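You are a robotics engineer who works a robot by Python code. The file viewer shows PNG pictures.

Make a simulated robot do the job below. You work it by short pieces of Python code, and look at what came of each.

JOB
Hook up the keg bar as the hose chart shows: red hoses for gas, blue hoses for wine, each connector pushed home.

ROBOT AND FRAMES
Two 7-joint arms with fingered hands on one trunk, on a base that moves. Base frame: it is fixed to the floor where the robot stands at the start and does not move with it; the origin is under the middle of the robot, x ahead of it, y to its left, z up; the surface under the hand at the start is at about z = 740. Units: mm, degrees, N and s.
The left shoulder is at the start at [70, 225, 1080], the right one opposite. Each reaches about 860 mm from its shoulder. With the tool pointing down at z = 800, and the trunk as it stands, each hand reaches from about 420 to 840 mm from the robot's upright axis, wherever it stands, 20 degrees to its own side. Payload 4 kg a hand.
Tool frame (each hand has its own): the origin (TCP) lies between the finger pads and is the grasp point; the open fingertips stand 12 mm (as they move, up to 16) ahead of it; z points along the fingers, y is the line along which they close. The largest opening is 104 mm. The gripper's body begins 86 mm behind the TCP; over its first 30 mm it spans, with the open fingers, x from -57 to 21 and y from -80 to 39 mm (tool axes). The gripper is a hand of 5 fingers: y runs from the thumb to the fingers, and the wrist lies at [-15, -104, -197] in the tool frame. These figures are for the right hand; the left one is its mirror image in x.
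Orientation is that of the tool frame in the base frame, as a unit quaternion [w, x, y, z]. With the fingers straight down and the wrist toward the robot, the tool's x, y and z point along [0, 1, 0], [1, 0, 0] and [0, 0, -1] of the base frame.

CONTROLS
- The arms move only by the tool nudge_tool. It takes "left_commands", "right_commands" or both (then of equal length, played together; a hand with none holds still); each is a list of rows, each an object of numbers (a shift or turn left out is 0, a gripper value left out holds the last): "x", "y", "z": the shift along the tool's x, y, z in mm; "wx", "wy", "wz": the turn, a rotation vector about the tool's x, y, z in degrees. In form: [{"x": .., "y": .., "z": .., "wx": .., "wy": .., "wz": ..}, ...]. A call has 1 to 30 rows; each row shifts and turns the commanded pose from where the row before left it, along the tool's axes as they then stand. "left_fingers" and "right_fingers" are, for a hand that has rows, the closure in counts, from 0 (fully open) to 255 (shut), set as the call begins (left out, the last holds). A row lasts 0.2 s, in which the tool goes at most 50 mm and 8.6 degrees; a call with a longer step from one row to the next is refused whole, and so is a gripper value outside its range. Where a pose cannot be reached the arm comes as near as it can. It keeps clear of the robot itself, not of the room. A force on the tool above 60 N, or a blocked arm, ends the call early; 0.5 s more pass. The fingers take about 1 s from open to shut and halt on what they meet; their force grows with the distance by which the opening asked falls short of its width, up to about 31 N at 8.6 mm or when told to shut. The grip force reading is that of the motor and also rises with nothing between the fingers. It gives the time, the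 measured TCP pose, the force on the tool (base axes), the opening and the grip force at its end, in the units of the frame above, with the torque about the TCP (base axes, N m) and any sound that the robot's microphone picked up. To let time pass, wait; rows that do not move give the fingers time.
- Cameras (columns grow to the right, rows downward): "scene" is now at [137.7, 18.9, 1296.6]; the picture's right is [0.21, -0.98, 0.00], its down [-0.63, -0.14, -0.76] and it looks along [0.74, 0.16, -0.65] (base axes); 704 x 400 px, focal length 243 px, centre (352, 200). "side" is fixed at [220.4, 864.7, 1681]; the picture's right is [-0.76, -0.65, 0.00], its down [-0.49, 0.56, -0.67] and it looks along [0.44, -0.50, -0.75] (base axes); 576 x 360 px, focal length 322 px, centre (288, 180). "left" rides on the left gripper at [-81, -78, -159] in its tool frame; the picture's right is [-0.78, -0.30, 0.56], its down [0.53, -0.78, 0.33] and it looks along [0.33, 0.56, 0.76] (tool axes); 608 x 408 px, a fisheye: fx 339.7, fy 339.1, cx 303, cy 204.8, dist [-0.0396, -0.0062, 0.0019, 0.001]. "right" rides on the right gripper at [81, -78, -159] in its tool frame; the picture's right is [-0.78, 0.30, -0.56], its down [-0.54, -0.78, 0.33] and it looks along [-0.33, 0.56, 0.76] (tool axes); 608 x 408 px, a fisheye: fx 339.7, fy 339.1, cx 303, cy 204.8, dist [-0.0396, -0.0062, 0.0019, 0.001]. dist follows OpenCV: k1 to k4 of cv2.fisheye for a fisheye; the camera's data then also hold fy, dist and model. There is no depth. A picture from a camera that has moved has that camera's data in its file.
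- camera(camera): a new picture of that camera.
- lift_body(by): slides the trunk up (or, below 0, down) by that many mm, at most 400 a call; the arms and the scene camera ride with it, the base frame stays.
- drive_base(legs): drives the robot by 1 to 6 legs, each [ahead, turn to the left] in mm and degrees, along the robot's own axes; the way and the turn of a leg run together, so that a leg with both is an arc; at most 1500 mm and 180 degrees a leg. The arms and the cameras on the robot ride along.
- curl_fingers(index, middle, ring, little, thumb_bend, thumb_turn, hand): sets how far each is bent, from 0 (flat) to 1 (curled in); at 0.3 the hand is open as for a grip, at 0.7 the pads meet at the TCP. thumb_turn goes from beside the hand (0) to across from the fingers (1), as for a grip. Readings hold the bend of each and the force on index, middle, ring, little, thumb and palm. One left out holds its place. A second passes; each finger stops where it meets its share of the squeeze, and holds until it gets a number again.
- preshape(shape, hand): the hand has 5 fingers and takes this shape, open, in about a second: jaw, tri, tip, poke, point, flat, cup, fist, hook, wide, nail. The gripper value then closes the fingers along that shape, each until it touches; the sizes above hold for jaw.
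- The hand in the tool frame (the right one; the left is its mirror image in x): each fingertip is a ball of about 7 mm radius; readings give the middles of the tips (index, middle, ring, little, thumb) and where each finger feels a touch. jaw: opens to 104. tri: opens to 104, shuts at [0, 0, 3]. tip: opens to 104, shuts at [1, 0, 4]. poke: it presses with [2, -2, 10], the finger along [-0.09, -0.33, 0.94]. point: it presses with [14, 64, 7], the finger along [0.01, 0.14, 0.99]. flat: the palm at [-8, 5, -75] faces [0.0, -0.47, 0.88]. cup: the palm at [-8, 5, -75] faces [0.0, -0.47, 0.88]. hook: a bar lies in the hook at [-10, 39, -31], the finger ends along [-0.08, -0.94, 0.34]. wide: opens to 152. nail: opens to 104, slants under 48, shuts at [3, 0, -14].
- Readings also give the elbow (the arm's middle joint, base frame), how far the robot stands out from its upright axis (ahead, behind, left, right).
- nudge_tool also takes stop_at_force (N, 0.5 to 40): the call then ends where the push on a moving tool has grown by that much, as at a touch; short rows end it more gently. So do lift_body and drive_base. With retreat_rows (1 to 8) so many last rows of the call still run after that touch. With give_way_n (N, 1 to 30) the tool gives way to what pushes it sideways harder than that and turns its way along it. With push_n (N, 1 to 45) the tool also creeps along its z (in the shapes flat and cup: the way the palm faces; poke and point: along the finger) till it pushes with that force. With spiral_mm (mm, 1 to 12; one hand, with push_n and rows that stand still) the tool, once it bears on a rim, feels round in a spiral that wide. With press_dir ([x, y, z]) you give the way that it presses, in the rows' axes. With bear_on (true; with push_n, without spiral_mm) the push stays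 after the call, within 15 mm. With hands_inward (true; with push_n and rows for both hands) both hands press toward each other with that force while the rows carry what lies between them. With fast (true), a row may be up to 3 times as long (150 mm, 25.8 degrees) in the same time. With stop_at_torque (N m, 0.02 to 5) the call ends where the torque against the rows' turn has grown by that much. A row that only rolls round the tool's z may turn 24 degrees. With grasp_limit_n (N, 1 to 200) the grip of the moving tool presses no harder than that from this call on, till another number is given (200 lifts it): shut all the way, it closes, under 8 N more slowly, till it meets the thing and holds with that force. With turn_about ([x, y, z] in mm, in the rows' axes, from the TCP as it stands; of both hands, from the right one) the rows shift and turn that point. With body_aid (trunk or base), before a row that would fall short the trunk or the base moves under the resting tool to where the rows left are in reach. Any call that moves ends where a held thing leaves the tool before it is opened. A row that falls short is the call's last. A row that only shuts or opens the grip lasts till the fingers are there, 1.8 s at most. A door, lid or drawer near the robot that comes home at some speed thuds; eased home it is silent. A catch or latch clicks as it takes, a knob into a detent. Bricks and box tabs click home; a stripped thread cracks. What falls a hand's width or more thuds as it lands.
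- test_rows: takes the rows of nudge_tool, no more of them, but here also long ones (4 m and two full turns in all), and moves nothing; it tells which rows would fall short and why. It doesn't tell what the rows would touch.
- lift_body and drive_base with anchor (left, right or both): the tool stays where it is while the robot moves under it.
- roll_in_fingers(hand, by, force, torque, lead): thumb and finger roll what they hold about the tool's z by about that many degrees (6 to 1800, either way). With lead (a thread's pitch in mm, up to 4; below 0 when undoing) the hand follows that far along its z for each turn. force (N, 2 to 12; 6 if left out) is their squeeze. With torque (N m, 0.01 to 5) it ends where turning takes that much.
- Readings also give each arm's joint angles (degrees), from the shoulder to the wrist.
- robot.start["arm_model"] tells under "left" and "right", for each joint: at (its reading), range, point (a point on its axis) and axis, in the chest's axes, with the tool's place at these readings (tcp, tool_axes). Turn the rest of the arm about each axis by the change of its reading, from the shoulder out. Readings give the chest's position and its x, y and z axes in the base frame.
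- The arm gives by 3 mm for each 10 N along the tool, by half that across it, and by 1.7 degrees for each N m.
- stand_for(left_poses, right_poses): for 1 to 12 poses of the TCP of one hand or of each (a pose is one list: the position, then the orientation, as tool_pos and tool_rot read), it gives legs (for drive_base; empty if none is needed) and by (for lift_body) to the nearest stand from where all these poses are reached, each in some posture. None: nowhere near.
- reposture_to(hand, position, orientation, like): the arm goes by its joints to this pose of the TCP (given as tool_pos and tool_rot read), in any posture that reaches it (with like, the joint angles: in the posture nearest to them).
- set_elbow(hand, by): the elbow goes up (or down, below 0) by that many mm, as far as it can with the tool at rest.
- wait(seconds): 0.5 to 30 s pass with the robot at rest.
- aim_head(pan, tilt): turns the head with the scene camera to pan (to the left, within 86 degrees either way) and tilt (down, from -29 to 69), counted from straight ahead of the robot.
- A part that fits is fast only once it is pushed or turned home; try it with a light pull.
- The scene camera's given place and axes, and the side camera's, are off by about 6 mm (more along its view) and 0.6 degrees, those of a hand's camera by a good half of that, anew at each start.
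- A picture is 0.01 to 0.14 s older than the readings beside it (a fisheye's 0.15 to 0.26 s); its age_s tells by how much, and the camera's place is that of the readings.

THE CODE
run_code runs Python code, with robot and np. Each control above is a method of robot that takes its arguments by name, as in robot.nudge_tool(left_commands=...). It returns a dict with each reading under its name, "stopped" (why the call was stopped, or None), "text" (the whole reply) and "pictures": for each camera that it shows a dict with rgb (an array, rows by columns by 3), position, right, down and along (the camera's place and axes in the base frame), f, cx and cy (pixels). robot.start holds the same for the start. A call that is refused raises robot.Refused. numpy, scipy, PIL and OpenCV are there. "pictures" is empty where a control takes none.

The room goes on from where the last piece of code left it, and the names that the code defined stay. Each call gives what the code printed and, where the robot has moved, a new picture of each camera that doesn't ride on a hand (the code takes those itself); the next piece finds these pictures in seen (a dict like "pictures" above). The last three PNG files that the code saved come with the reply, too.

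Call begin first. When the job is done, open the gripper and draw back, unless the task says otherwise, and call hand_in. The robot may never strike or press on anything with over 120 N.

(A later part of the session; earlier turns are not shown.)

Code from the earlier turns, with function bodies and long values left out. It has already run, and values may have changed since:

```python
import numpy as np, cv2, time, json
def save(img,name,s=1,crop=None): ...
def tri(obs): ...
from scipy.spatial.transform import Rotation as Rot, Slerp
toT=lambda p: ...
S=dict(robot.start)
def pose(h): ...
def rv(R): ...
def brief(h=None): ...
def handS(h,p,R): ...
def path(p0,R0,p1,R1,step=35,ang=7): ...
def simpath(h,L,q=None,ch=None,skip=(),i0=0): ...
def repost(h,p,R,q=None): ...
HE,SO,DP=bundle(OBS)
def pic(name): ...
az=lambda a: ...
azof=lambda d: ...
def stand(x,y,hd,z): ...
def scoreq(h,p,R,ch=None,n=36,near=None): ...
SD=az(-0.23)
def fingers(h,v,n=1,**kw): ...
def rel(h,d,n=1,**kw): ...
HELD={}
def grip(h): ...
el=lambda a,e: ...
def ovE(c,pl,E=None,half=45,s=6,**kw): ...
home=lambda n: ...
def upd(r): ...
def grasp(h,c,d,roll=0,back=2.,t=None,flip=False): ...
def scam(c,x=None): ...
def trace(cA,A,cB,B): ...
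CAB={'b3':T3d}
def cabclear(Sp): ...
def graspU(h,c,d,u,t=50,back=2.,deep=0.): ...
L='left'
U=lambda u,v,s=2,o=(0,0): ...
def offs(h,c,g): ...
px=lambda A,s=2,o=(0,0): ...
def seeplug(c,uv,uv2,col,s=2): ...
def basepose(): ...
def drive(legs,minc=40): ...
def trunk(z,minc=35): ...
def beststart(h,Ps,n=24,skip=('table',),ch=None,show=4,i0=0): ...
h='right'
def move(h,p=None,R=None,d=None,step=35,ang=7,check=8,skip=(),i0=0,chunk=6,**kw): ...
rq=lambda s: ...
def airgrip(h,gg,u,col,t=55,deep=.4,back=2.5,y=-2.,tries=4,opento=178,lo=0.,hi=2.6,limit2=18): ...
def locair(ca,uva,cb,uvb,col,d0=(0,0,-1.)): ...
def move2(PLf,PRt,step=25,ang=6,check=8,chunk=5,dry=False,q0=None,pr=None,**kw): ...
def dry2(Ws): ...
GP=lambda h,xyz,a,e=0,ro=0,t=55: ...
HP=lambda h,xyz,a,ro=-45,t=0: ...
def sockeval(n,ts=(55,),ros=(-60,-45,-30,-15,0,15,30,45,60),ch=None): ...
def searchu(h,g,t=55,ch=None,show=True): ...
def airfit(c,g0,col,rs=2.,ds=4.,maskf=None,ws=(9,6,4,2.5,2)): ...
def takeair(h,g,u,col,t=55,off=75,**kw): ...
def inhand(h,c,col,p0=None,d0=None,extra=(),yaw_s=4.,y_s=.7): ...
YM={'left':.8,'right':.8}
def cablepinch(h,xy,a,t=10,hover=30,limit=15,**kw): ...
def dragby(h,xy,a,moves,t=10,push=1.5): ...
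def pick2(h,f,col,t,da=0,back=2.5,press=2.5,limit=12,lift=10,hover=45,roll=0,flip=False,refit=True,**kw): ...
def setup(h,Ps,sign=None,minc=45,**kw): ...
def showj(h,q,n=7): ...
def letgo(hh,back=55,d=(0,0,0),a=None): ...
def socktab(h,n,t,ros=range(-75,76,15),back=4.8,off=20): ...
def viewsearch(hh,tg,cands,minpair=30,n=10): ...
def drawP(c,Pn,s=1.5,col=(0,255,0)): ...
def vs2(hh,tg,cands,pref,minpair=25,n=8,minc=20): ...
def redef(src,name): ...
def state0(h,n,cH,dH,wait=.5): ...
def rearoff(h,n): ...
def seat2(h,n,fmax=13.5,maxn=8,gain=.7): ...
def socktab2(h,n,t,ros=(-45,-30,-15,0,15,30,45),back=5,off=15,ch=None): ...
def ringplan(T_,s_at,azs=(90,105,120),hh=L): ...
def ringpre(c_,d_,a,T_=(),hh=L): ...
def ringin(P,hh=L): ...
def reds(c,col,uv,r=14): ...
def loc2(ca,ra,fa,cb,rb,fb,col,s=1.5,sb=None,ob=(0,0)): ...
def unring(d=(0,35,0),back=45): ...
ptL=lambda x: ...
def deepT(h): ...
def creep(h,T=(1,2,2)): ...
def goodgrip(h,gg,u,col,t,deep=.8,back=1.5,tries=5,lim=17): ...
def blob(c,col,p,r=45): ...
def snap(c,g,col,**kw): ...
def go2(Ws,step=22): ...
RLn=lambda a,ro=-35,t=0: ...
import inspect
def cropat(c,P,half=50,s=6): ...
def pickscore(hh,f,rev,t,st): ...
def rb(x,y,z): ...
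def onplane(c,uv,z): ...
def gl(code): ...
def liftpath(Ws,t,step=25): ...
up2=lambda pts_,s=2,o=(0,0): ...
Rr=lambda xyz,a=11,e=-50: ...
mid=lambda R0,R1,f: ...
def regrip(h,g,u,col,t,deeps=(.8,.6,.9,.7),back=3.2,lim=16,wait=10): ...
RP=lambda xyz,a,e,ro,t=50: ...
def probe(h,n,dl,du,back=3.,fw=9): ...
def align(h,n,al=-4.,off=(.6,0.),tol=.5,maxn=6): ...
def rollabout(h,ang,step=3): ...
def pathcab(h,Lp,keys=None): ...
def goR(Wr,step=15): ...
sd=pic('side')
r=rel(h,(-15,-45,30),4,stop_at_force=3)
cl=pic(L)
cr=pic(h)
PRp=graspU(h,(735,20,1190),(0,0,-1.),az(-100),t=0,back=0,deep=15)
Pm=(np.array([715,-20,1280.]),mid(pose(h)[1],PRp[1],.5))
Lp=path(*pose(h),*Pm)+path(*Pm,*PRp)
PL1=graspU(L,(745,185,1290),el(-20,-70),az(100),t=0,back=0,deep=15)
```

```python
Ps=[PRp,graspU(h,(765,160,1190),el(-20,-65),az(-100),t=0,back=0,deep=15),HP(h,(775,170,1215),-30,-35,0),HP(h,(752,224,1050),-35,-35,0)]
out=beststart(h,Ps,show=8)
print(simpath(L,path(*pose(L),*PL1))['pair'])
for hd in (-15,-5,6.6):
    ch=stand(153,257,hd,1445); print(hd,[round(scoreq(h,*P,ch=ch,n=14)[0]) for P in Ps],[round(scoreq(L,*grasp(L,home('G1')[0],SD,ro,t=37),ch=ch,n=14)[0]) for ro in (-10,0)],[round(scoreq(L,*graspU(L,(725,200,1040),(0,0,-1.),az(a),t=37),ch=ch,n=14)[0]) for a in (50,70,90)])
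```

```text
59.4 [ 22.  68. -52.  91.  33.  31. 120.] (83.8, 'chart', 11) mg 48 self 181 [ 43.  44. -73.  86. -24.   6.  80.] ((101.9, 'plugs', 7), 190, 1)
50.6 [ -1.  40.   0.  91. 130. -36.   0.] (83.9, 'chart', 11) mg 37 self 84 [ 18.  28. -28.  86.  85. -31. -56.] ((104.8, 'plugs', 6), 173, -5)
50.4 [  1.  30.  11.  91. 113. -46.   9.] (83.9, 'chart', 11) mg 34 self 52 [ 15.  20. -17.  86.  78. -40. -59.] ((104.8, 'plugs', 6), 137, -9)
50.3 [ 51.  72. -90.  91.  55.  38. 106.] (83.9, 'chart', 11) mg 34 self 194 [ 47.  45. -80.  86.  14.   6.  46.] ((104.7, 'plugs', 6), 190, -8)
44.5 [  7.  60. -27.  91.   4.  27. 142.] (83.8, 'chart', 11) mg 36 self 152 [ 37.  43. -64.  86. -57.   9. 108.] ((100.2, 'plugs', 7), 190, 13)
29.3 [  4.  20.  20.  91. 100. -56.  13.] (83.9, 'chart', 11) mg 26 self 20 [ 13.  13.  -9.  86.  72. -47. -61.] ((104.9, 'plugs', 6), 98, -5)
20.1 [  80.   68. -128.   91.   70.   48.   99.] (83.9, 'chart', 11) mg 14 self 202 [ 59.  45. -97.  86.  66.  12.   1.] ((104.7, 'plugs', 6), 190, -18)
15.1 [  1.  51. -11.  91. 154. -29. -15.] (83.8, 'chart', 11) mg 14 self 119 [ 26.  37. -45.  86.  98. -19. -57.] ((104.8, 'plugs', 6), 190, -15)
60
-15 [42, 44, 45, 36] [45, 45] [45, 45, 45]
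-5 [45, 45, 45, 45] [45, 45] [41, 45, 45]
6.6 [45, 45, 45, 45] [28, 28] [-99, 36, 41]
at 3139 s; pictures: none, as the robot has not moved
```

```python
p_,R_=pose(h); move(h,p_+[10,-110,0],R_)
move(L,*PL1,step=15,ang=4,stop_at_force=3); print(toT(S['left_force']))
r=upd(robot.drive_base(legs=[[0,-8-basepose()[2]]],anchor='left')); print(r['stopped'],basepose()); brief(L); brief(h)
PRp=graspU(h,(725,-20,1200),(0,0,-1.),az(-100),t=0,back=0,deep=15); Ps[0]=PRp
out=beststart(h,Ps,show=6)
```

```text
[ 0.4 -1.1 -0.6]
None (np.float64(153.1188166742066), np.float64(257.27574308568364), -7.976496802966015, np.float64(1440.9))
left p [ 746.9  173.8 1291.9] F [-1.1 -0.8  0.5] gap 0.0 ff [0.1, 0.1, 0.1, 0.1, 0.1, 0.0] q [24, 22, -38, 97, 37, 6, 77] el [ 410.  563. 1166.]
right p [ 635.3 -172.5 1338.1] F [ 0.6 -0.1 -0.5] gap 47.6 ff [0.0, 0.1, 0.0, 0.1, 0.1, 0.1] q [44, 93, -48, 129, 41, -25, -32] el [ 154. -305. 1455.]
58.0 [ 52.  55. -80.  79.  24.  34. 133.] (83.8, 'chart', 11) mg 47 self 146 [ 56.  25. -87.  71. -18.  12.  77.] ((121.6, 'plugs', 6), 219, 179)
48.9 [ 22.  37. -21.  79. 131. -41.   0.] (83.8, 'chart', 11) mg 33 self 59 [ 33.  15. -44.  71.  91. -33. -64.] ((121.8, 'plugs', 6), 159, 179)
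47.2 [  68.   55. -105.   79.   46.   40.  119.] (83.8, 'chart', 11) mg 32 self 160 [ 61.  25. -97.  71.  15.  12.  50.] ((121.6, 'plugs', 6), 224, 179)
39.9 [ 19.  28.  -8.  79. 114. -49.   8.] (83.8, 'chart', 11) mg 27 self 33 [ 28.   9. -33.  71.  82. -41. -65.] ((121.8, 'plugs', 6), 127, 179)
31.3 [ 38.  51. -56.  79.  -2.  32. 151.] (83.8, 'chart', 11) mg 28 self 119 [ 49.  24. -75.  71. -50.  16. 101.] ((121.6, 'plugs', 6), 206, 179)
26.1 [  82.   51. -127.   79.   63.   48.  111.] (83.8, 'chart', 11) mg 18 self 166 [  68.   23. -109.   71.   49.   15.   25.] ((121.6, 'plugs', 6), 222, 179)
at 3148 s; pictures: scene, side
```

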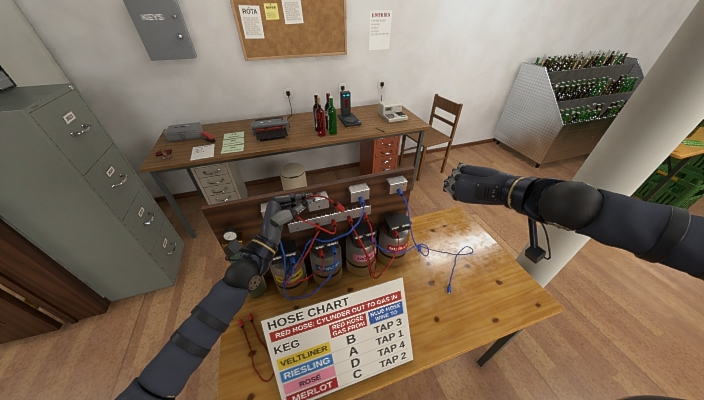

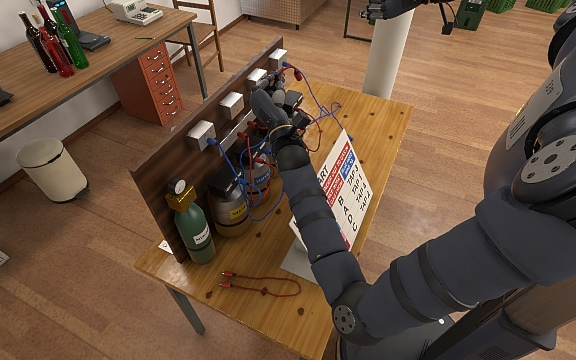

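```python
repost(h,*PRp,out[0][1]); brief(h); fingers(h,110,3); upd(robot.wait(seconds=1))
cl=pic(L); cr=pic(h); cs=scam(pic('scene'))
save(drawP(cr,[pose(L)[0]],s=2),'a.png'); save(cv2.resize(np.ascontiguousarray(cs['rgb'][175:265,270:360]).astype(np.uint8),None,fx=10,fy=10,interpolation=cv2.INTER_CUBIC),'b.png')
```

```text
right p [ 727.1   -8.5 1199.4] F [-0.3  0.9  0.1] gap 47.6 ff [0.0, 0.1, 0.0, 0.0, 0.0, 0.0] q [53, 55, -81, 80, 25, 34, 132] el [ 318. -255. 1319.]
at 3155 s; pictures: scene, side, a.png, b.png
```

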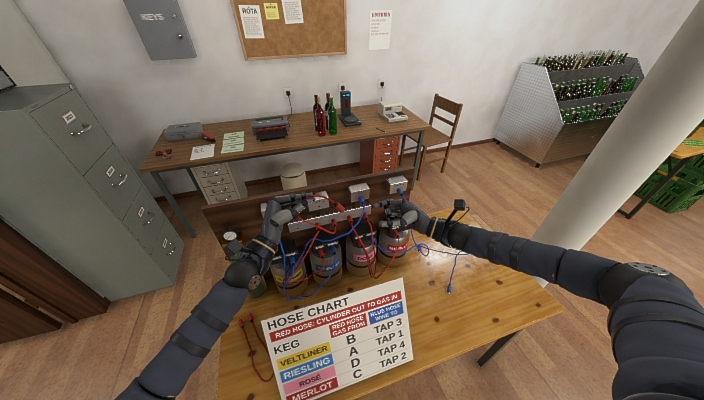

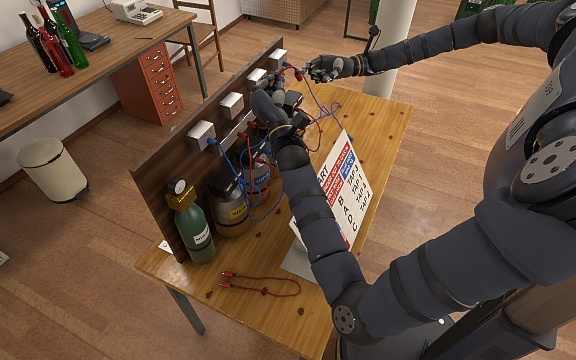

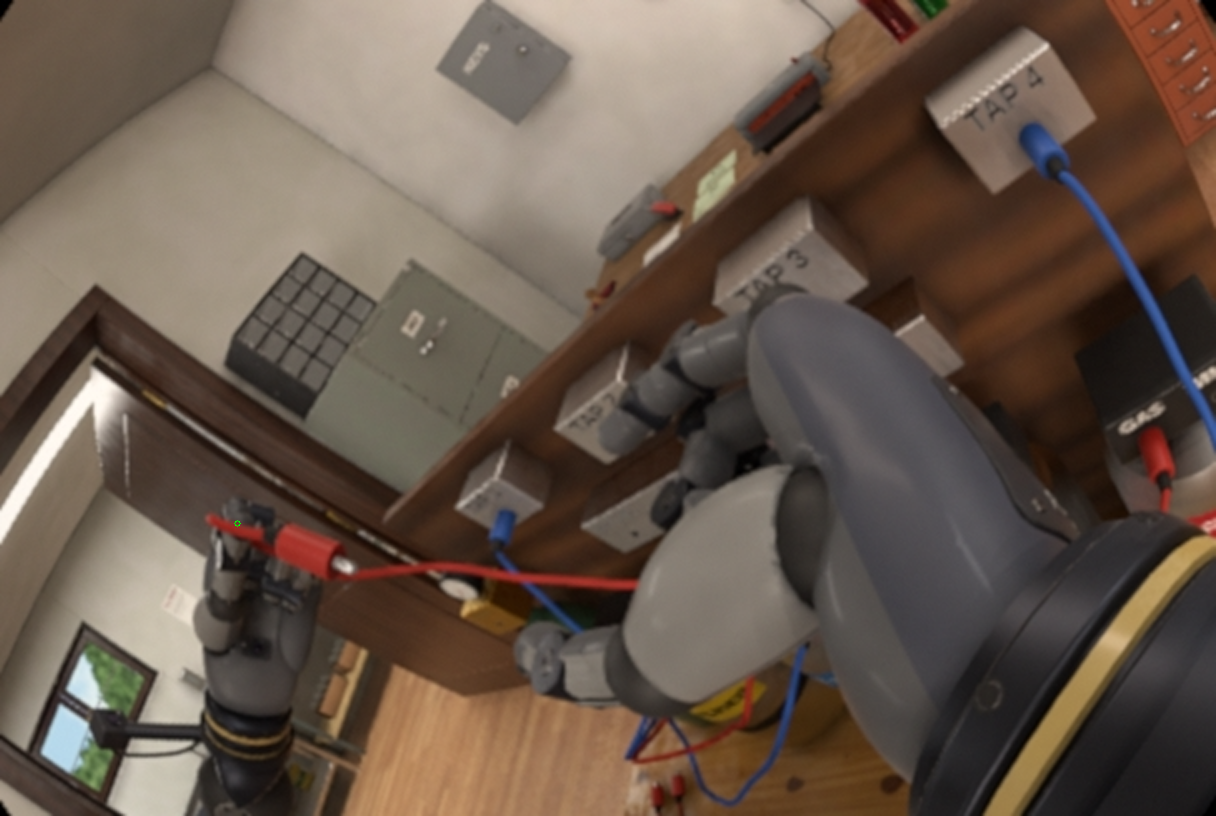

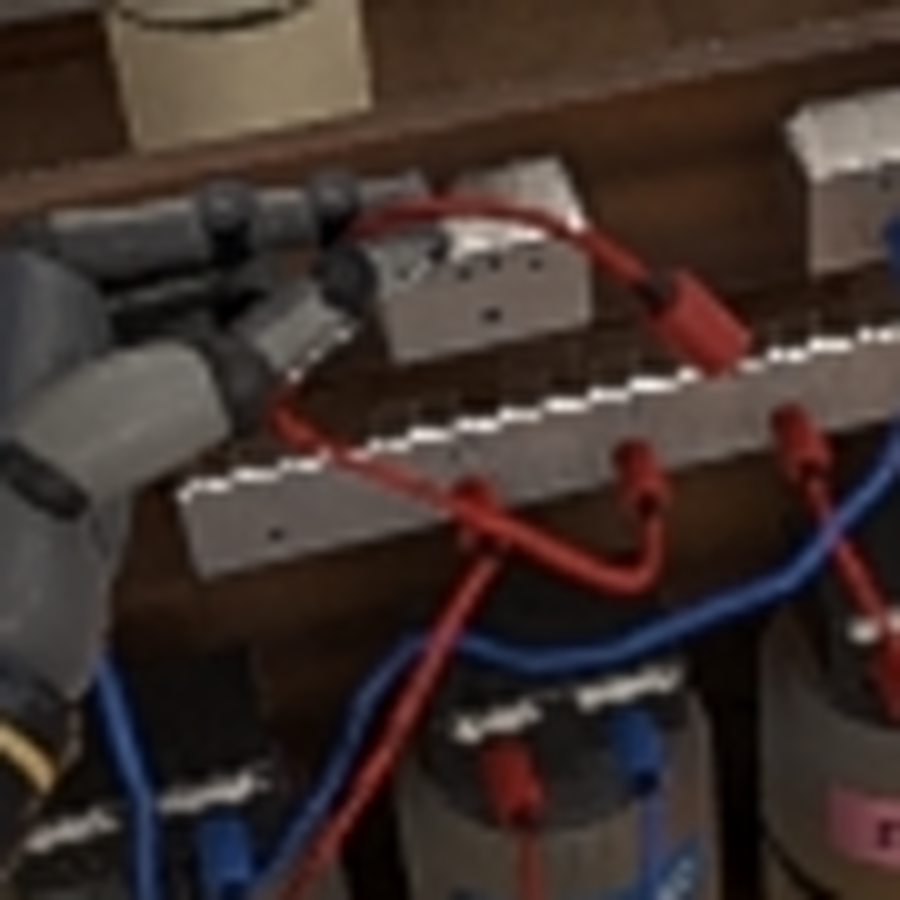

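```python
A_=up2([(345,577),(400,570),(450,568),(500,574),(560,580),(635,584)])
B_=up2([(330,300),(290,375),(275,410),(300,440),(350,462),(420,490),(500,525),(570,565),(625,580),(650,560)],10,(270,175))
Tr=trace(cr,A_,cs,B_); pL,RLc=pose(L); Tr=np.vstack([pL-RLc[:,2]*12,Tr]); print(Tr[::2].round())
save(drawP(cs,Tr,s=6)[6*175:6*265,6*270:6*360],'a.png')
for s_ in (105,120): c_,d_=ringplan(Tr,s_,azs=(-85,-100,-115),hh=h)
```

```text
[[ 744.  186. 1290.]
 [ 768.  210. 1220.]
 [ 774.  209. 1212.]
 [ 779.  207. 1204.]
 [ 786.  207. 1196.]
 [ 790.  204. 1188.]
 [ 793.  199. 1180.]
 [ 796.  194. 1173.]
 [ 797.  187. 1165.]
 [ 797.  180. 1158.]
 [ 798.  174. 1151.]
 [ 798.  167. 1144.]
 [ 798.  159. 1137.]
 [ 799.  154. 1130.]
 [ 800.  149. 1123.]
 [ 801.  144. 1116.]
 [ 803.  138. 1108.]
 [ 804.  133. 1101.]
 [ 805.  127. 1094.]]
[ 783.8  207.3 1199.1] [ 0.5 -0.2 -0.8]
-85 True True (74.6, 'taps', 7) pair 26 mg 44 46 [ 55.  23. -76.  61.  13.  35. 104.]
-100 True True (80.6, 'taps', 7) pair 27 mg 49 44 [ 44.  21. -64.  66.  21.  30.  87.]
-115 True True (68.3, 'chart', 17) pair 28 mg 48 38 [ 34.  15. -51.  68.  27.  29.  71.]
[ 790.2  203.  1186.7] [ 0.4 -0.4 -0.8]
-85 True True (72.3, 'taps', 7) pair 41 mg 43 50 [ 60.  27. -82.  70.   9.  18. 112.]
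-100 True True (80.8, 'taps', 7) pair 41 mg 49 46 [ 42.  23. -59.  76.  17.   9.  86.]
-115 True True (89.0, 'taps', 7) pair 41 mg 46 35 [ 27.  12. -40.  78.  20.   9.  64.]
at 3155 s; pictures: a.png
```

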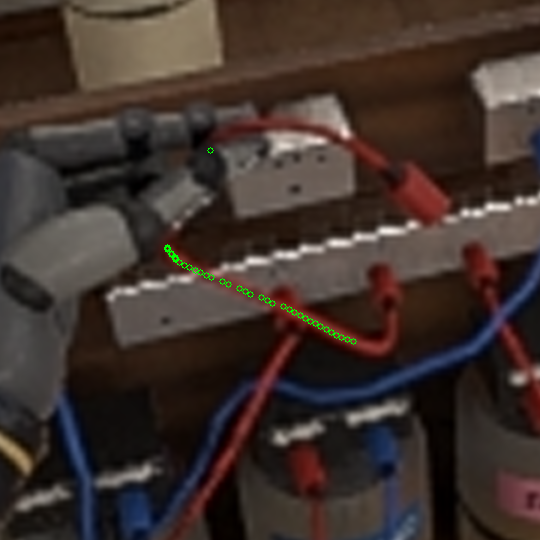

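```python
c_,d_=ringplan(Tr,100,azs=(-100,),hh=h); Pr=ringpre(c_,d_,-100,Tr,hh=h)
```

```text
[ 780.5  207.3 1202.8] [ 0.5 -0.1 -0.8]
-100 True True (82.8, 'taps', 7) pair 22 mg 49 43 [ 44.  20. -65.  64.  22.  34.  88.]
at 3157 s; pictures: scene, side, a.png
```

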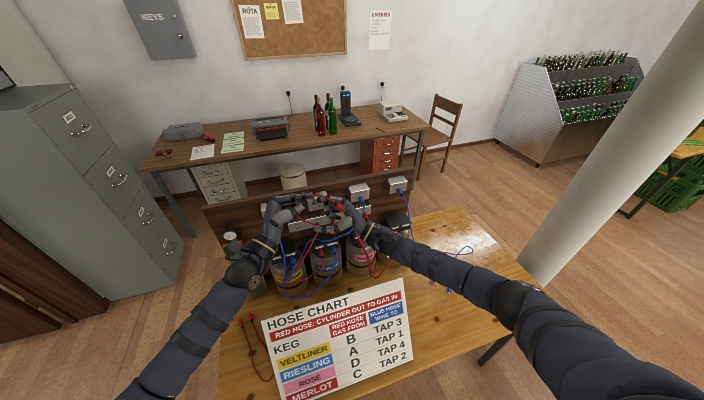

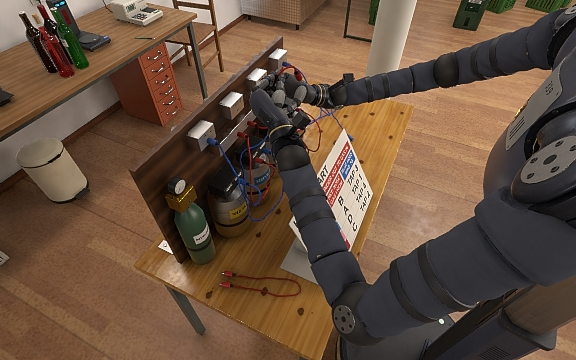

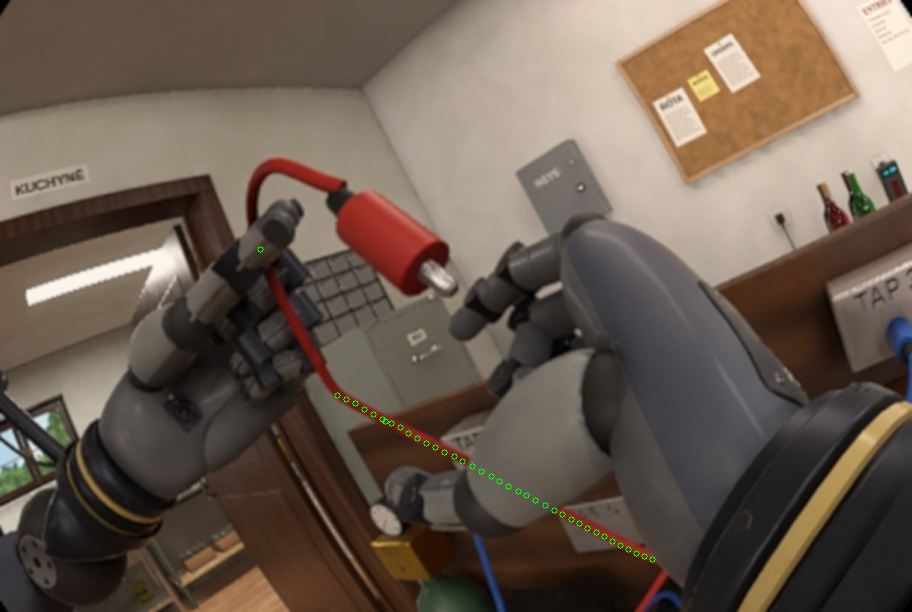

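```python
ringin(Pr,hh=h); grip(h)
dv=pose(h)[0]-pose(L)[0]; dv/=np.linalg.norm(dv); p0_=pose(h)[0].copy()
r=rel(h,dv*30,15,stop_at_force=2.); print(r['stopped'],pose(h)[0]-p0_,toT(S[h+'_force']),toT(S['left_force']))
upd(robot.wait(seconds=1)); print(toT(S[h+'_force']),toT(S['left_force'])); save(pic(h),'a.png',1.5)
```

```text
ring gap 0.0
right t 3163.3 gap 0.0 [0.1, 0.1, 0.0, 0.1, 0.1, 0.1] tips [[1.7, 1.6, 3.8], [-8.8, -3.3, -55.1], [0.0, -4.2, 4.5]] touch [[1.3, -1.2, 1.2], None, None, None, [-13.3, -4.6, -2.2]]
stopped in row 4 (right hand): the force on the tool changed by as much as was asked; the commanded pose now lies on the row's line, as far along as the tool got [ 2.2 -0.1 -2.5] [ 0.2 -0.6  0.7] [ 0.1  0.6 -2.2]
[-0.2 -0.3  1.4] [ 0.5  0.9 -2.6]
at 3166 s; pictures: scene, side, b.png, a.png
```

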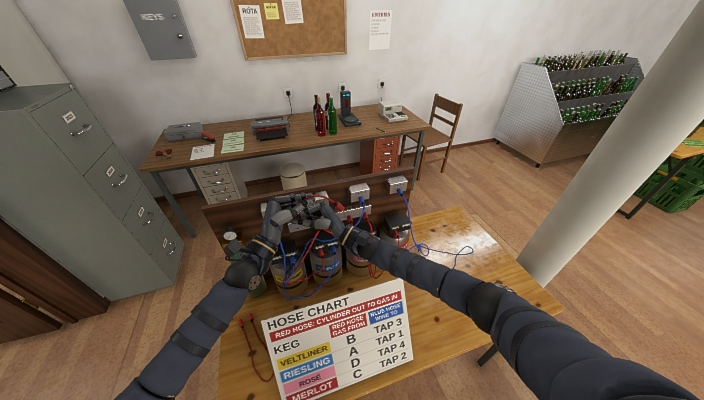

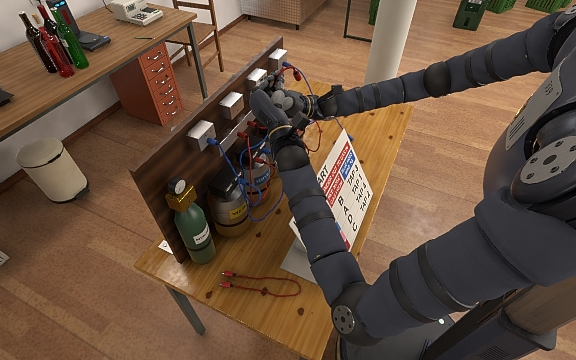

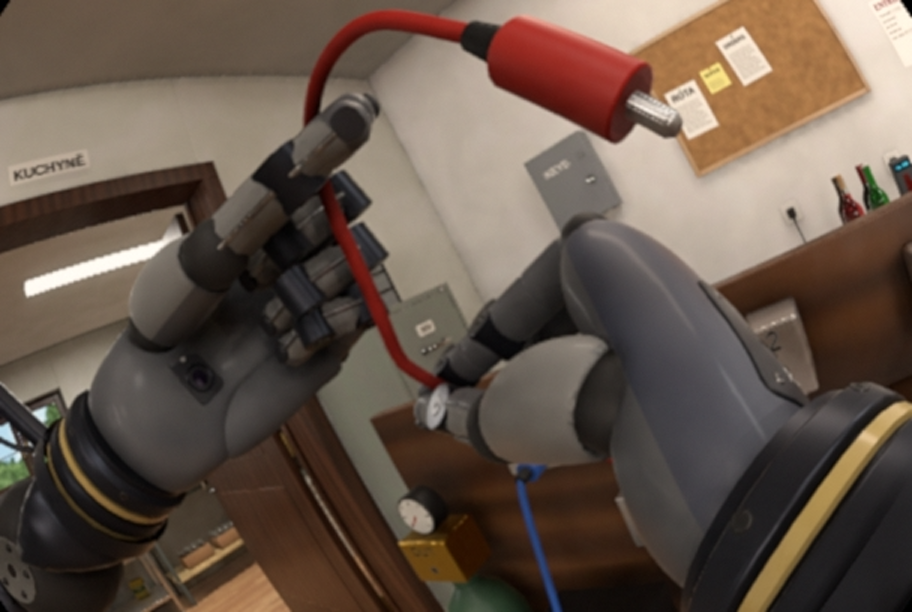

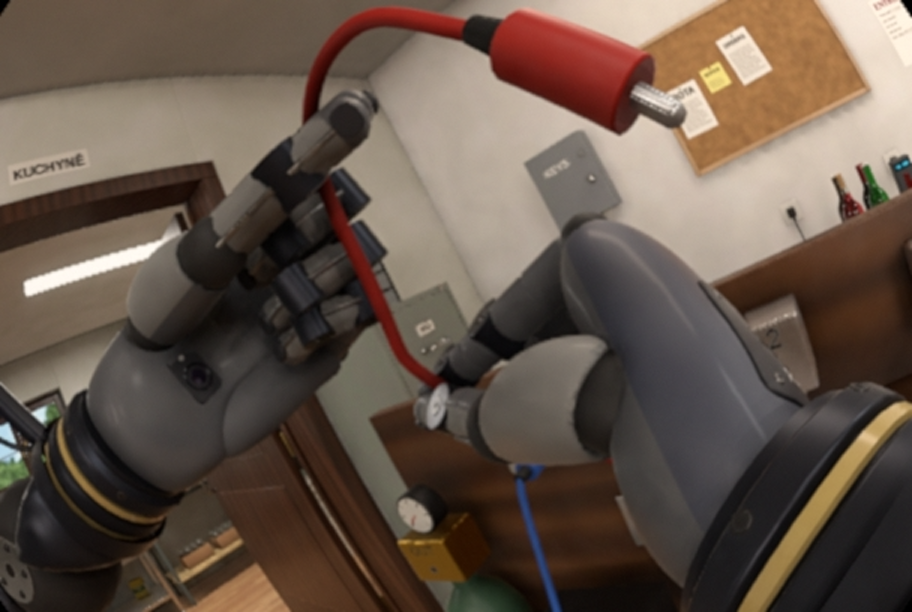

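```python
rel(h,-dv*4,2)
pR,RR0=pose(h); pL,RL0=pose(L); RR1=HP(h,(0,0,0),-35,-40,0)[1]; w=rv(RR1@RR0.T); print(np.degrees(np.linalg.norm(w)))
Ws=[]
for f_,pr_ in [(.35,(782,195,1198)),(.7,(785,180,1195)),(1.,(790,170,1190))]:
    Q=Rot.from_rotvec(w*f_).as_matrix(); Ws.append(((np.array(pr_)+Q@(pL-pR),Q@RL0),(np.array(pr_,float),Q@RR0)))
dry2(Ws); print([a_[0].round() for a_,b_ in Ws],[min(cabclear(handS(L,*a_)).values()) for a_,b_ in Ws])
```

```text
66.75797751332593
True (81.9, 'chart', 17, 'left') pair 19 {'left': 39, 'right': 45} {'left': [24, 16, -43, 81, 34, 40, 82], 'right': [52, 28, -72, 69, 11, 30, 86]} dist 104
True (18.6, 'chart', 17, 'left') pair 19 {'left': 26, 'right': 52} {'left': [28, 3, -43, 57, 32, 74, 91], 'right': [62, 32, -81, 74, 1, 23, 83]} dist 104
False (-3.8, 'chart', 17, 'left') pair -10 {'left': 1, 'right': 54} {'left': [53, -22, -36, 3, 40, 114, 116], 'right': [73, 34, -93, 78, -8, 16, 83]} dist 104
[array([ 733.,  184., 1289.]), array([ 720.,  199., 1274.]), array([ 714.,  209., 1249.])] [(124, 8), (93, 17), (53, 17)]
at 3167 s; pictures: scene, side
```

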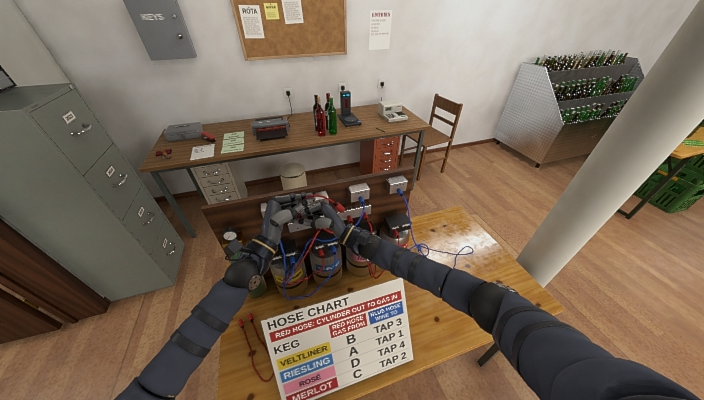

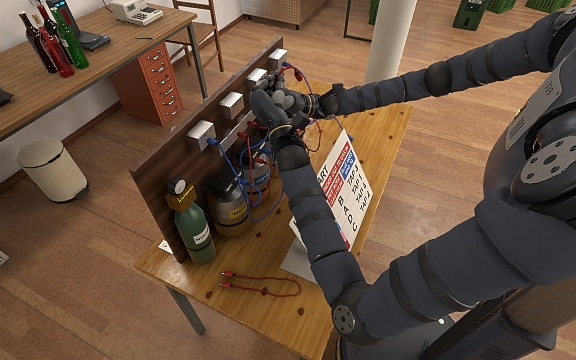

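```python
Ws=[((np.array([735,205,1270.]),RL0),(np.array([783,195,1198.]),mid(RR0,RR1,.4))),((np.array([725,232,1240.]),RL0),(np.array([786,183,1194.]),mid(RR0,RR1,.75))),((np.array([722,240,1205.]),RL0),(np.array([788,175,1192.]),RR1))]
dry2(Ws); print([min(cabclear(handS(L,*a_)).values()) for a_,b_ in Ws])
for a_,b_ in Ws: print(round(np.linalg.norm(a_[0]-a_[1][:,2]*12-b_[0]+b_[1][:,2]*12)),end=' ')
print('now',np.linalg.norm(pL-RL0[:,2]*12-pR+RR0[:,2]*12))
```

```text
True (85.5, 'taps', 7, 'right') pair 21 {'left': 46, 'right': 45} {'left': [21, 28, -39, 98, 37, 11, 79], 'right': [54, 28, -73, 70, 10, 29, 85]} dist 87
True (93.8, 'taps', 7, 'right') pair 45 {'left': 46, 'right': 52} {'left': [19, 32, -41, 97, 37, 18, 81], 'right': [64, 32, -83, 75, -1, 22, 83]} dist 91
True (86.4, 'chart', 17, 'left') pair 55 {'left': 49, 'right': 54} {'left': [19, 33, -44, 92, 36, 24, 83], 'right': [73, 34, -93, 79, -8, 15, 83]} dist 94
[(120, 7), (108, 7), (97, 7)]
87 98 104 now 94.11574489953021
at 3167 s; pictures: none, as the robot has not moved
```

```python
Ws[1]=((np.array([732,224,1238.]),RL0),Ws[1][1]); Ws[2]=((np.array([733,227,1208.]),RL0),Ws[2][1]); dry2(Ws)
for a_,b_ in Ws: move2(a_,b_,step=12,ang=5)
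save(pic(h),'b.png',1.5)
fingers(L,110,4); p_,R_=pose(L); r=move(L,p_-R_[:,2]*60+[0,0,10],R_,step=15,stop_at_force=3,check=None); print(r['stopped']); upd(robot.wait(seconds=2))
cl=pic(L); cr=pic(h); save(np.hstack([drawP(cl,[]),drawP(cr,[])]),'a.png')
```

```text
True (85.5, 'taps', 7, 'right') pair 21 {'left': 46, 'right': 45} {'left': [21, 28, -39, 98, 37, 11, 79], 'right': [54, 28, -73, 70, 10, 29, 85]} dist 87
True (93.8, 'taps', 7, 'right') pair 42 {'left': 47, 'right': 52} {'left': [21, 31, -42, 95, 37, 18, 81], 'right': [64, 32, -83, 75, -1, 22, 83]} dist 81
True (82.9, 'chart', 17, 'left') pair 42 {'left': 51, 'right': 54} {'left': [21, 31, -45, 90, 35, 24, 83], 'right': [73, 34, -93, 79, -8, 15, 83]} dist 77
L [ 735.  207. 1270.] [21, 28, -39, 98, 38, 11, 79] 0.0 R [ 782.  195. 1198.] [53, 28, -73, 70, 10, 29, 85] 0.0
L [ 732.  221. 1238.] [21, 31, -42, 95, 37, 18, 81] 0.0 R [ 786.  183. 1195.] [64, 32, -83, 75, -1, 21, 83] 0.0
L [ 733.  227. 1209.] [21, 31, -45, 90, 36, 24, 83] 0.0 R [ 789.  175. 1192.] [73, 33, -93, 79, -8, 16, 83] 0.0
None
at 3180 s; pictures: scene, side, b.png, a.png
```

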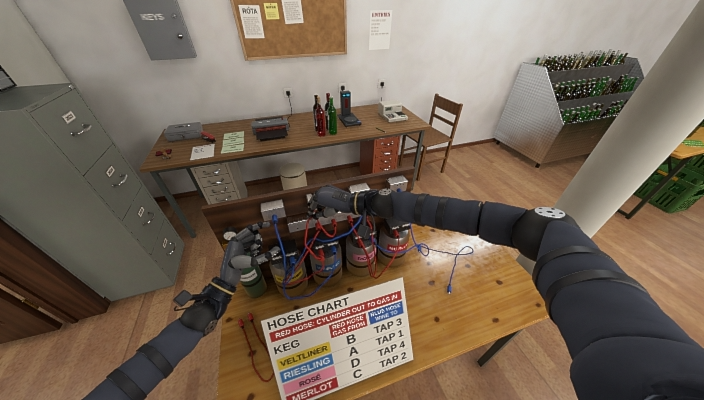

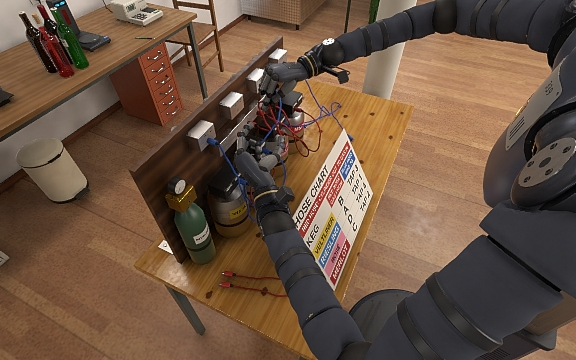

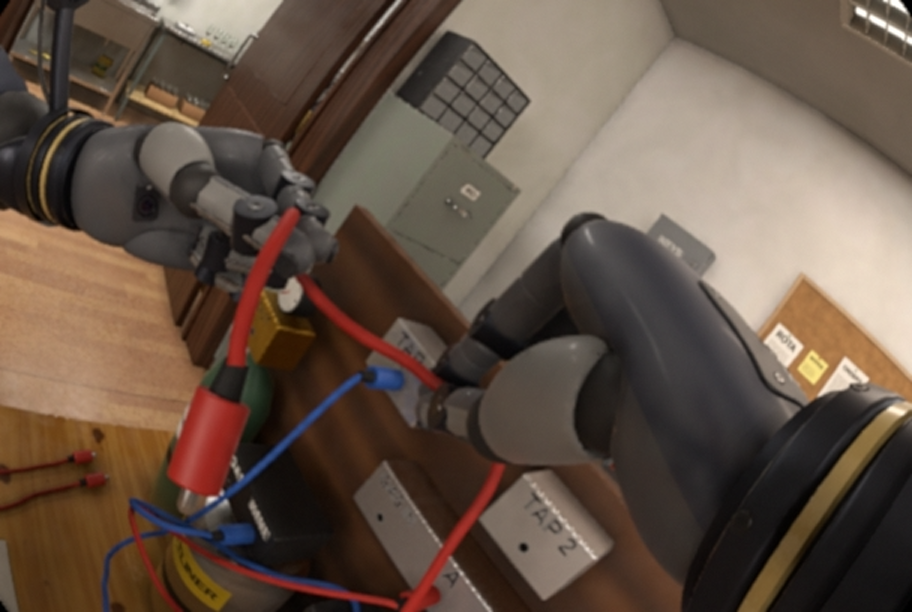

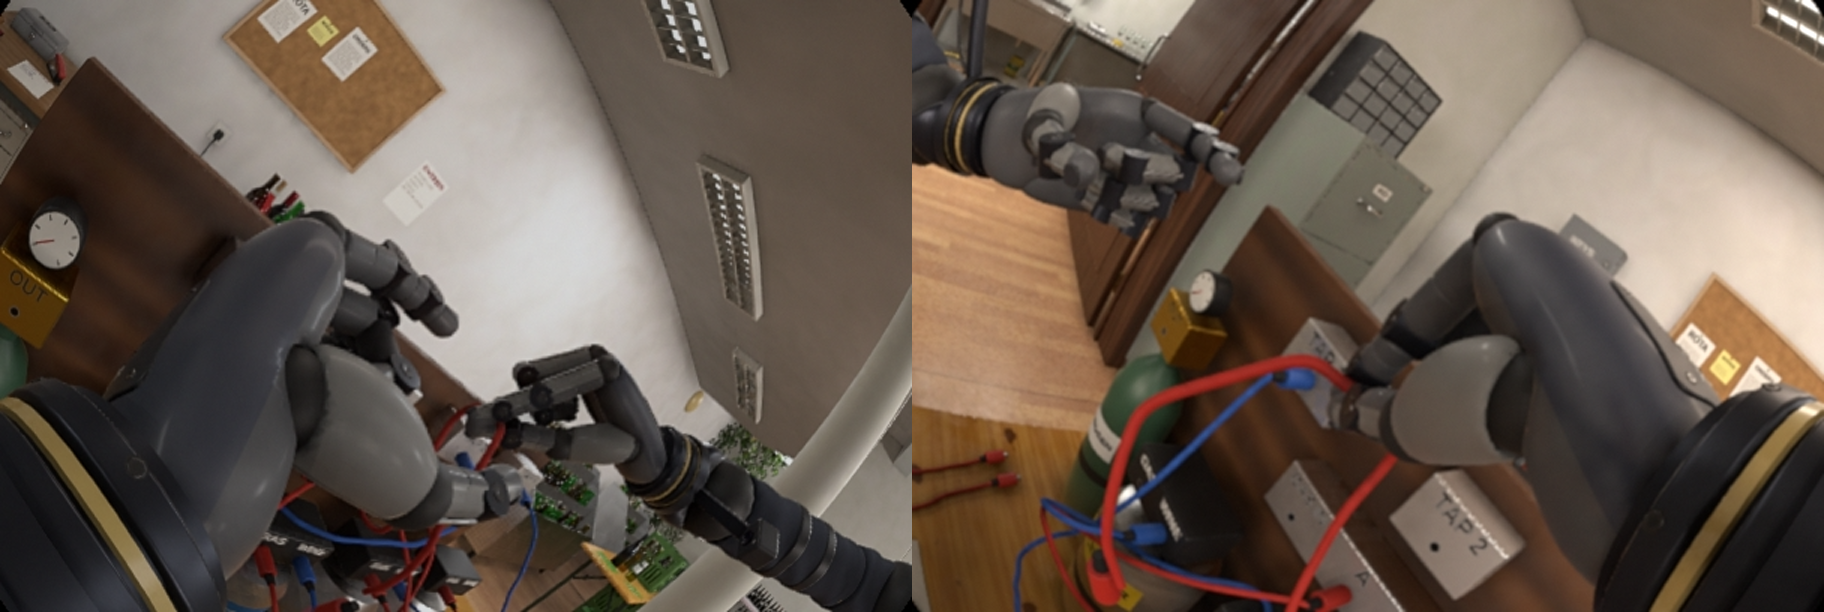

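```python
p0_=pose(h)[0].copy(); r=rel(h,(-8,0,30),15,stop_at_force=1.5); print(r['stopped'],pose(h)[0]-p0_,toT(S[h+'_force']))
upd(robot.wait(seconds=8)); cr=pic(h); cs=scam(pic('scene'))
save(np.hstack([drawP(cr,[]),cv2.resize(np.ascontiguousarray(cs['rgb'][200:302,270:372]).astype(np.uint8),None,fx=6,fy=6,interpolation=cv2.INTER_CUBIC)]),'a.png')
```

```text
None [-8.2  1.2 30.3] [-0.2  0.1 -1.1]
at 3194 s; pictures: scene, side, a.png
```

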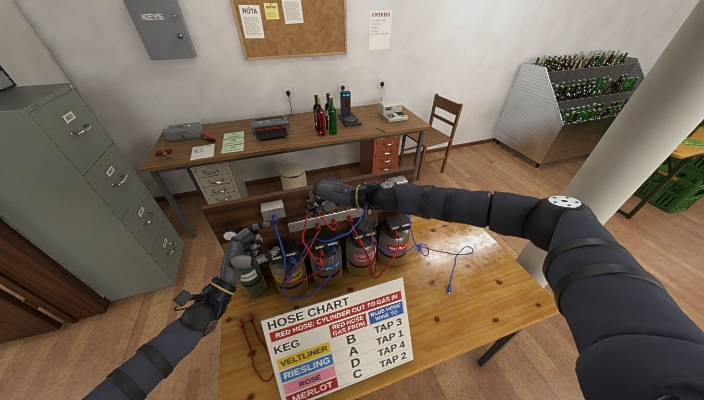

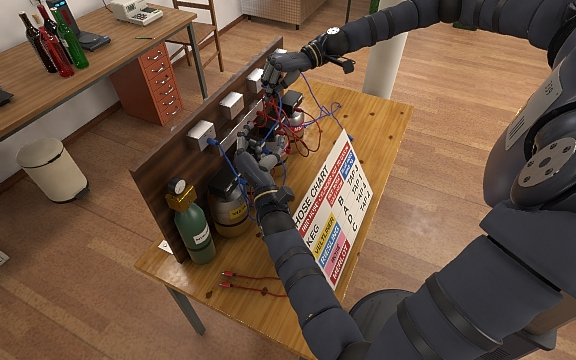

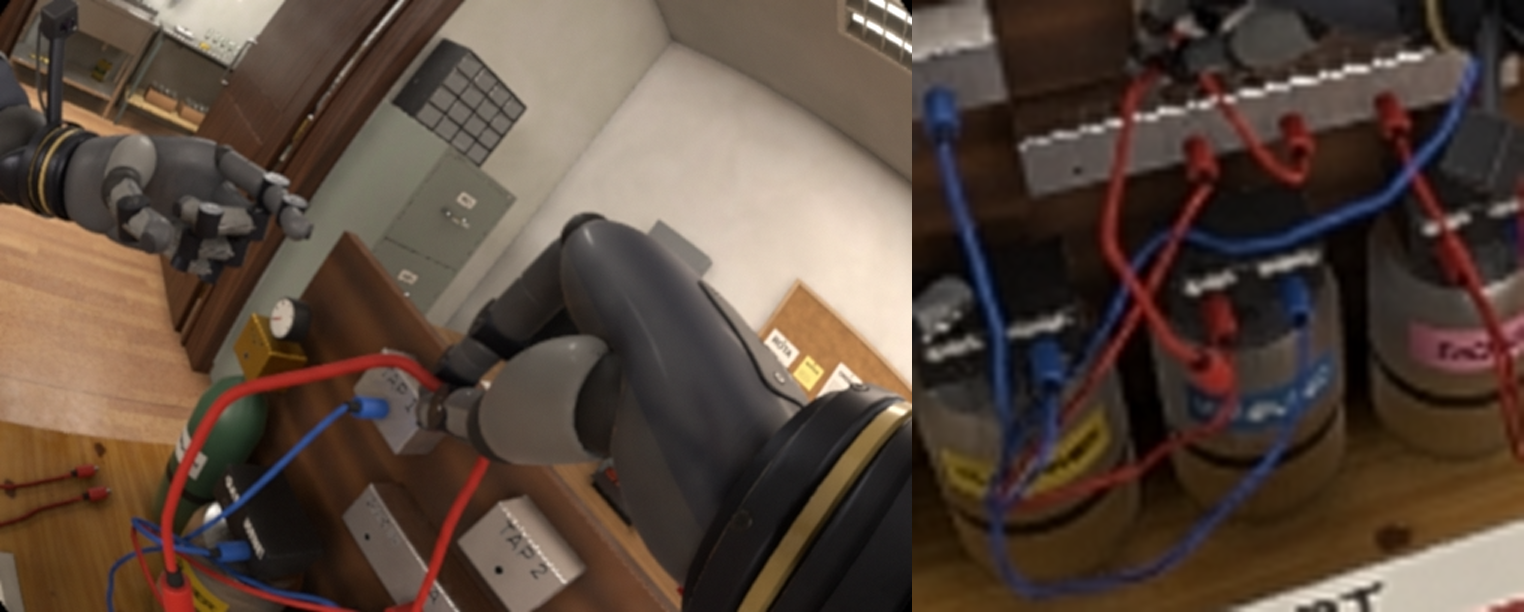

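```python
pr_,e=tri([(cr,*up2([(174,580)],1.5)[0]),(cs,*up2([(1205-912,362)],6,(270,200))[0])]); print(pr_,e)
g=(pr_+el(-10,-65)*17,el(-10,-65)); print(g[0])
for k in ('tmp',): CAB.pop(k,None)
CAB['tmp']=np.vstack([np.linspace((870,85,1038),(845,95,1050),4),np.linspace((845,95,1050),(790,165,1210),15)])
o=searchu(L,g,38)
```

```text
[ 714.7  178.6 1084.7] [1.2, 1.2]
[ 721.7  177.3 1069.3]
39 u az 104 el -11 pair,clear,score,cab (99, 49, 43, 86, [25, 27, -66, 92, 121, 37, -25])
39 u az 90 el -5 pair,clear,score,cab (89, 58, 43, 89, [13, 20, -39, 91, -4, -8, 79])
39 u az 76 el 2 pair,clear,score,cab (82, 71, 45, 79, [27, 30, -52, 87, 68, -7, 16])
39 u az 63 el 8 pair,clear,score,cab (70, 77, 45, 69, [59, 36, -95, 81, 35, 11, 71])
39 u az 49 el 14 pair,clear,score,cab (60, 81, 45, 63, [62, 32, -92, 72, -22, 24, 121])
38 u az 118 el -16 pair,clear,score,cab (109, 39, 42, 87, [28, 22, -74, 90, 122, 58, -17])
at 3194 s; pictures: none, as the robot has not moved
```

```python
u=az(68); P=graspU(L,g[0],g[1],u,t=38); Ppre=(P[0]+u*110+[0,0,20],P[1])
LP=lambda xyz,a,e,ro,t=38:grasp(L,xyz,el(a,e),ro,t=t,back=3)
Ps=[Ppre,P,LP((745,245,1060),0,-35,-30),LP((775,305,1015),0,-8,-12),LP((805,305,968),0,0,-5),LP(home('G1')[0],0,0,-5)]
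Lp=[]; pr=pose(L)
for P_ in Ps: Lp+=path(*pr,*P_,30,8); pr=P_
print(simpath(L,Lp[:len(path(*pose(L),*Ppre,30,8))])); s=simpath(L,Lp,i0=2); print(s,pathcab(L,Lp))
out=beststart(L,Ps,i0=2)
```

```text
{'ok': True, 'clear': (64.0, 'plugs', 6), 'self': 174, 'pair': 94, 'margin': 54, 'q': array([ 51.5,  46.4, -81.6,  80.7,   8.9,  15.9,  96.2])}
{'ok': True, 'clear': (9.9, 'plugs', 2), 'self': 164, 'pair': 76, 'margin': 38, 'q': array([ 59.7,  31.7, -98.6,  62.4, -32.7,   7.2,  55.8])} {'b3': (263, 0), 'r3': (200, 0), 'b1': (11, 2), 'r4': (181, 0), 'r2': (25, 2), 'b2': (-7, 2), 'tmp': (79, 3)}
9.7 [ 44.  45. -69.  81. -18.  16. 117.] (10.0, 'plugs', 2) mg 44 self 162 [ 54.  32. -87.  62. -64.  11.  79.] ((63.9, 'plugs', 6), 165, 80)
9.6 [ 57.  47. -91.  81.  27.  17.  82.] (9.9, 'plugs', 2) mg 31 self 165 [  62.   31. -103.   62.  -12.    6.   38.] ((63.9, 'plugs', 6), 165, 71)
9.5 [ 33.  40. -50.  81. -53.  22. 142.] (9.9, 'plugs', 2) mg 20 self 155 [ 47.  31. -72.  62. -82.  18.  86.] ((63.9, 'plugs', 6), 165, 83)
9.5 [  71.   45. -112.   81.   58.   24.   61.] (9.9, 'plugs', 2) mg 17 self 175 [  66.   30. -111.   62.   24.    7.    7.] ((63.9, 'plugs', 6), 165, 57)
at 3194 s; pictures: none, as the robot has not moved
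```

```python
move(L,*Ppre); fingers(L,170,3); upd(robot.wait(seconds=1)); cl=pic(L)
g1=airfit(cl,snap(cl,g,'r'),'r',rs=3,ds=25,ws=(12,9,6,4,2.5,2)); print(g1[0],azof(g1[1]),np.degrees(np.arcsin(g1[1][2])),g1[2],len(g1[3]))
save(np.hstack([drawP(cl,[g[0]]),cv2.resize(ovE(cl,g1[:2],g1[3]),(612,612))]),'a.png'); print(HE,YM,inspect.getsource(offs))
```

```text
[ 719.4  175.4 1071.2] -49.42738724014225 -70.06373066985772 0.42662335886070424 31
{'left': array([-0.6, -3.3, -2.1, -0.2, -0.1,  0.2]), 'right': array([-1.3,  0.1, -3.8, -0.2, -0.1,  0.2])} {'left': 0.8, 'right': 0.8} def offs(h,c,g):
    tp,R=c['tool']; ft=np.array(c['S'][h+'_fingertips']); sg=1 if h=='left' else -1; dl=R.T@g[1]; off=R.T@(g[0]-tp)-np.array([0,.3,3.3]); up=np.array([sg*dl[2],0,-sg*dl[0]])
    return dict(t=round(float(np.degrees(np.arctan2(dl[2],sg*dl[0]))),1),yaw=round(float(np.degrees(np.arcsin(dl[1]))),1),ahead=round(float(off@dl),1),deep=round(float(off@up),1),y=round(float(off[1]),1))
at 3199 s; pictures: scene, side, a.png
```

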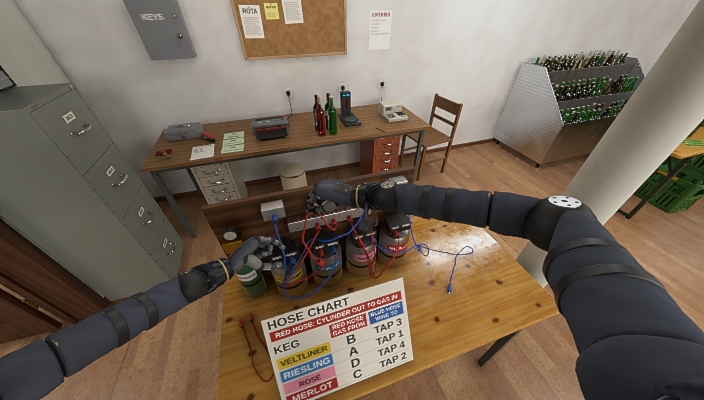

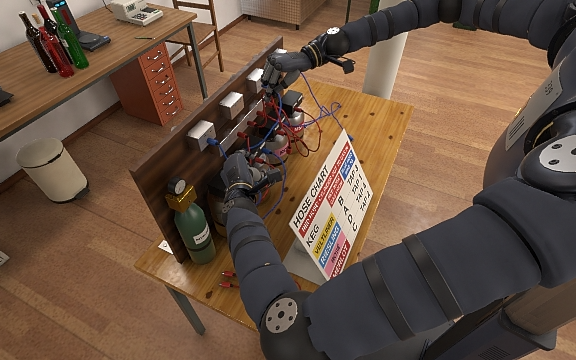

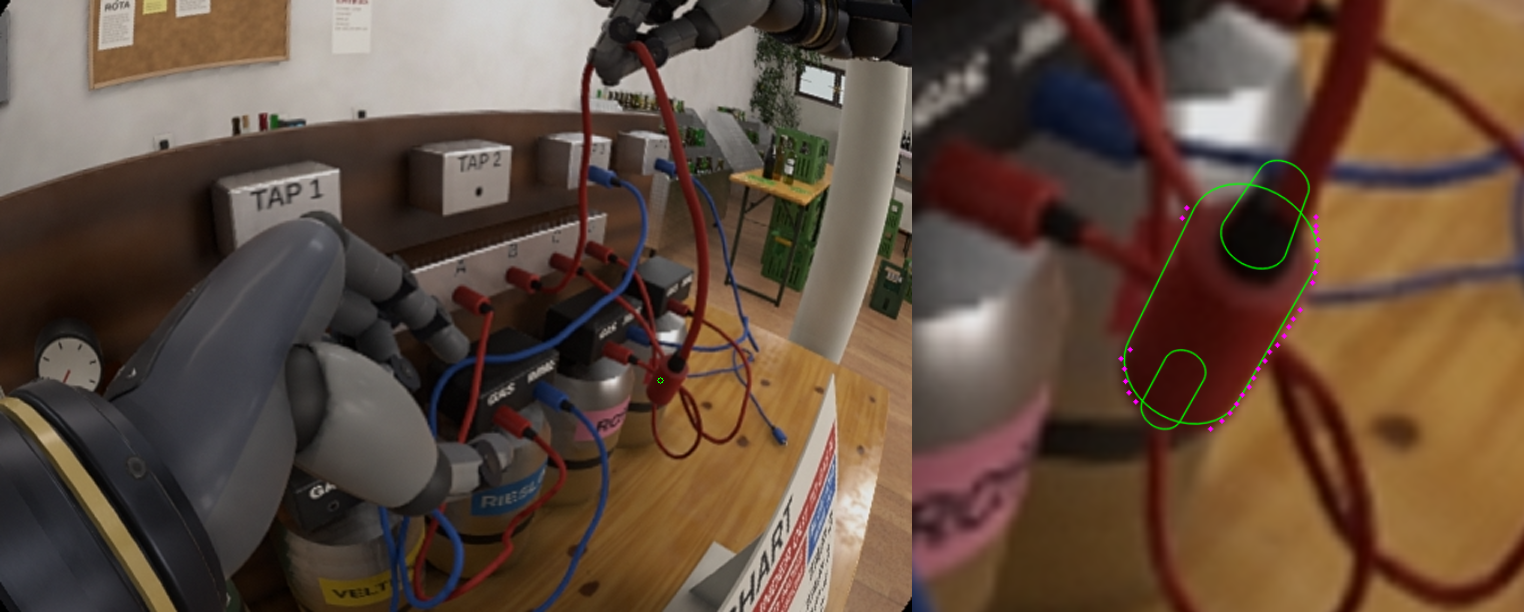

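```python
try: ok=takeair(L,g1[:2],u,'r',38,off=60,deep=.3,back=3.5,tries=1,lim=16); print(ok)
except Exception as e: print('EXC',e)
```

```text
near [ 720.9  176.6 1070. ] [ 0.3 -0.3 -0.9] 0.43 43
tri [ 718.8  181.7 1071.9] [1.3, 1.3] shift [-2.1  5.1  1.9]
   1.12 66 {'t': 24.1, 'yaw': -17.1, 'ahead': 1.6, 'deep': 3.9, 'y': -6.0}
EXC fit doubtful
at 3205 s; pictures: scene, side, a.png
```

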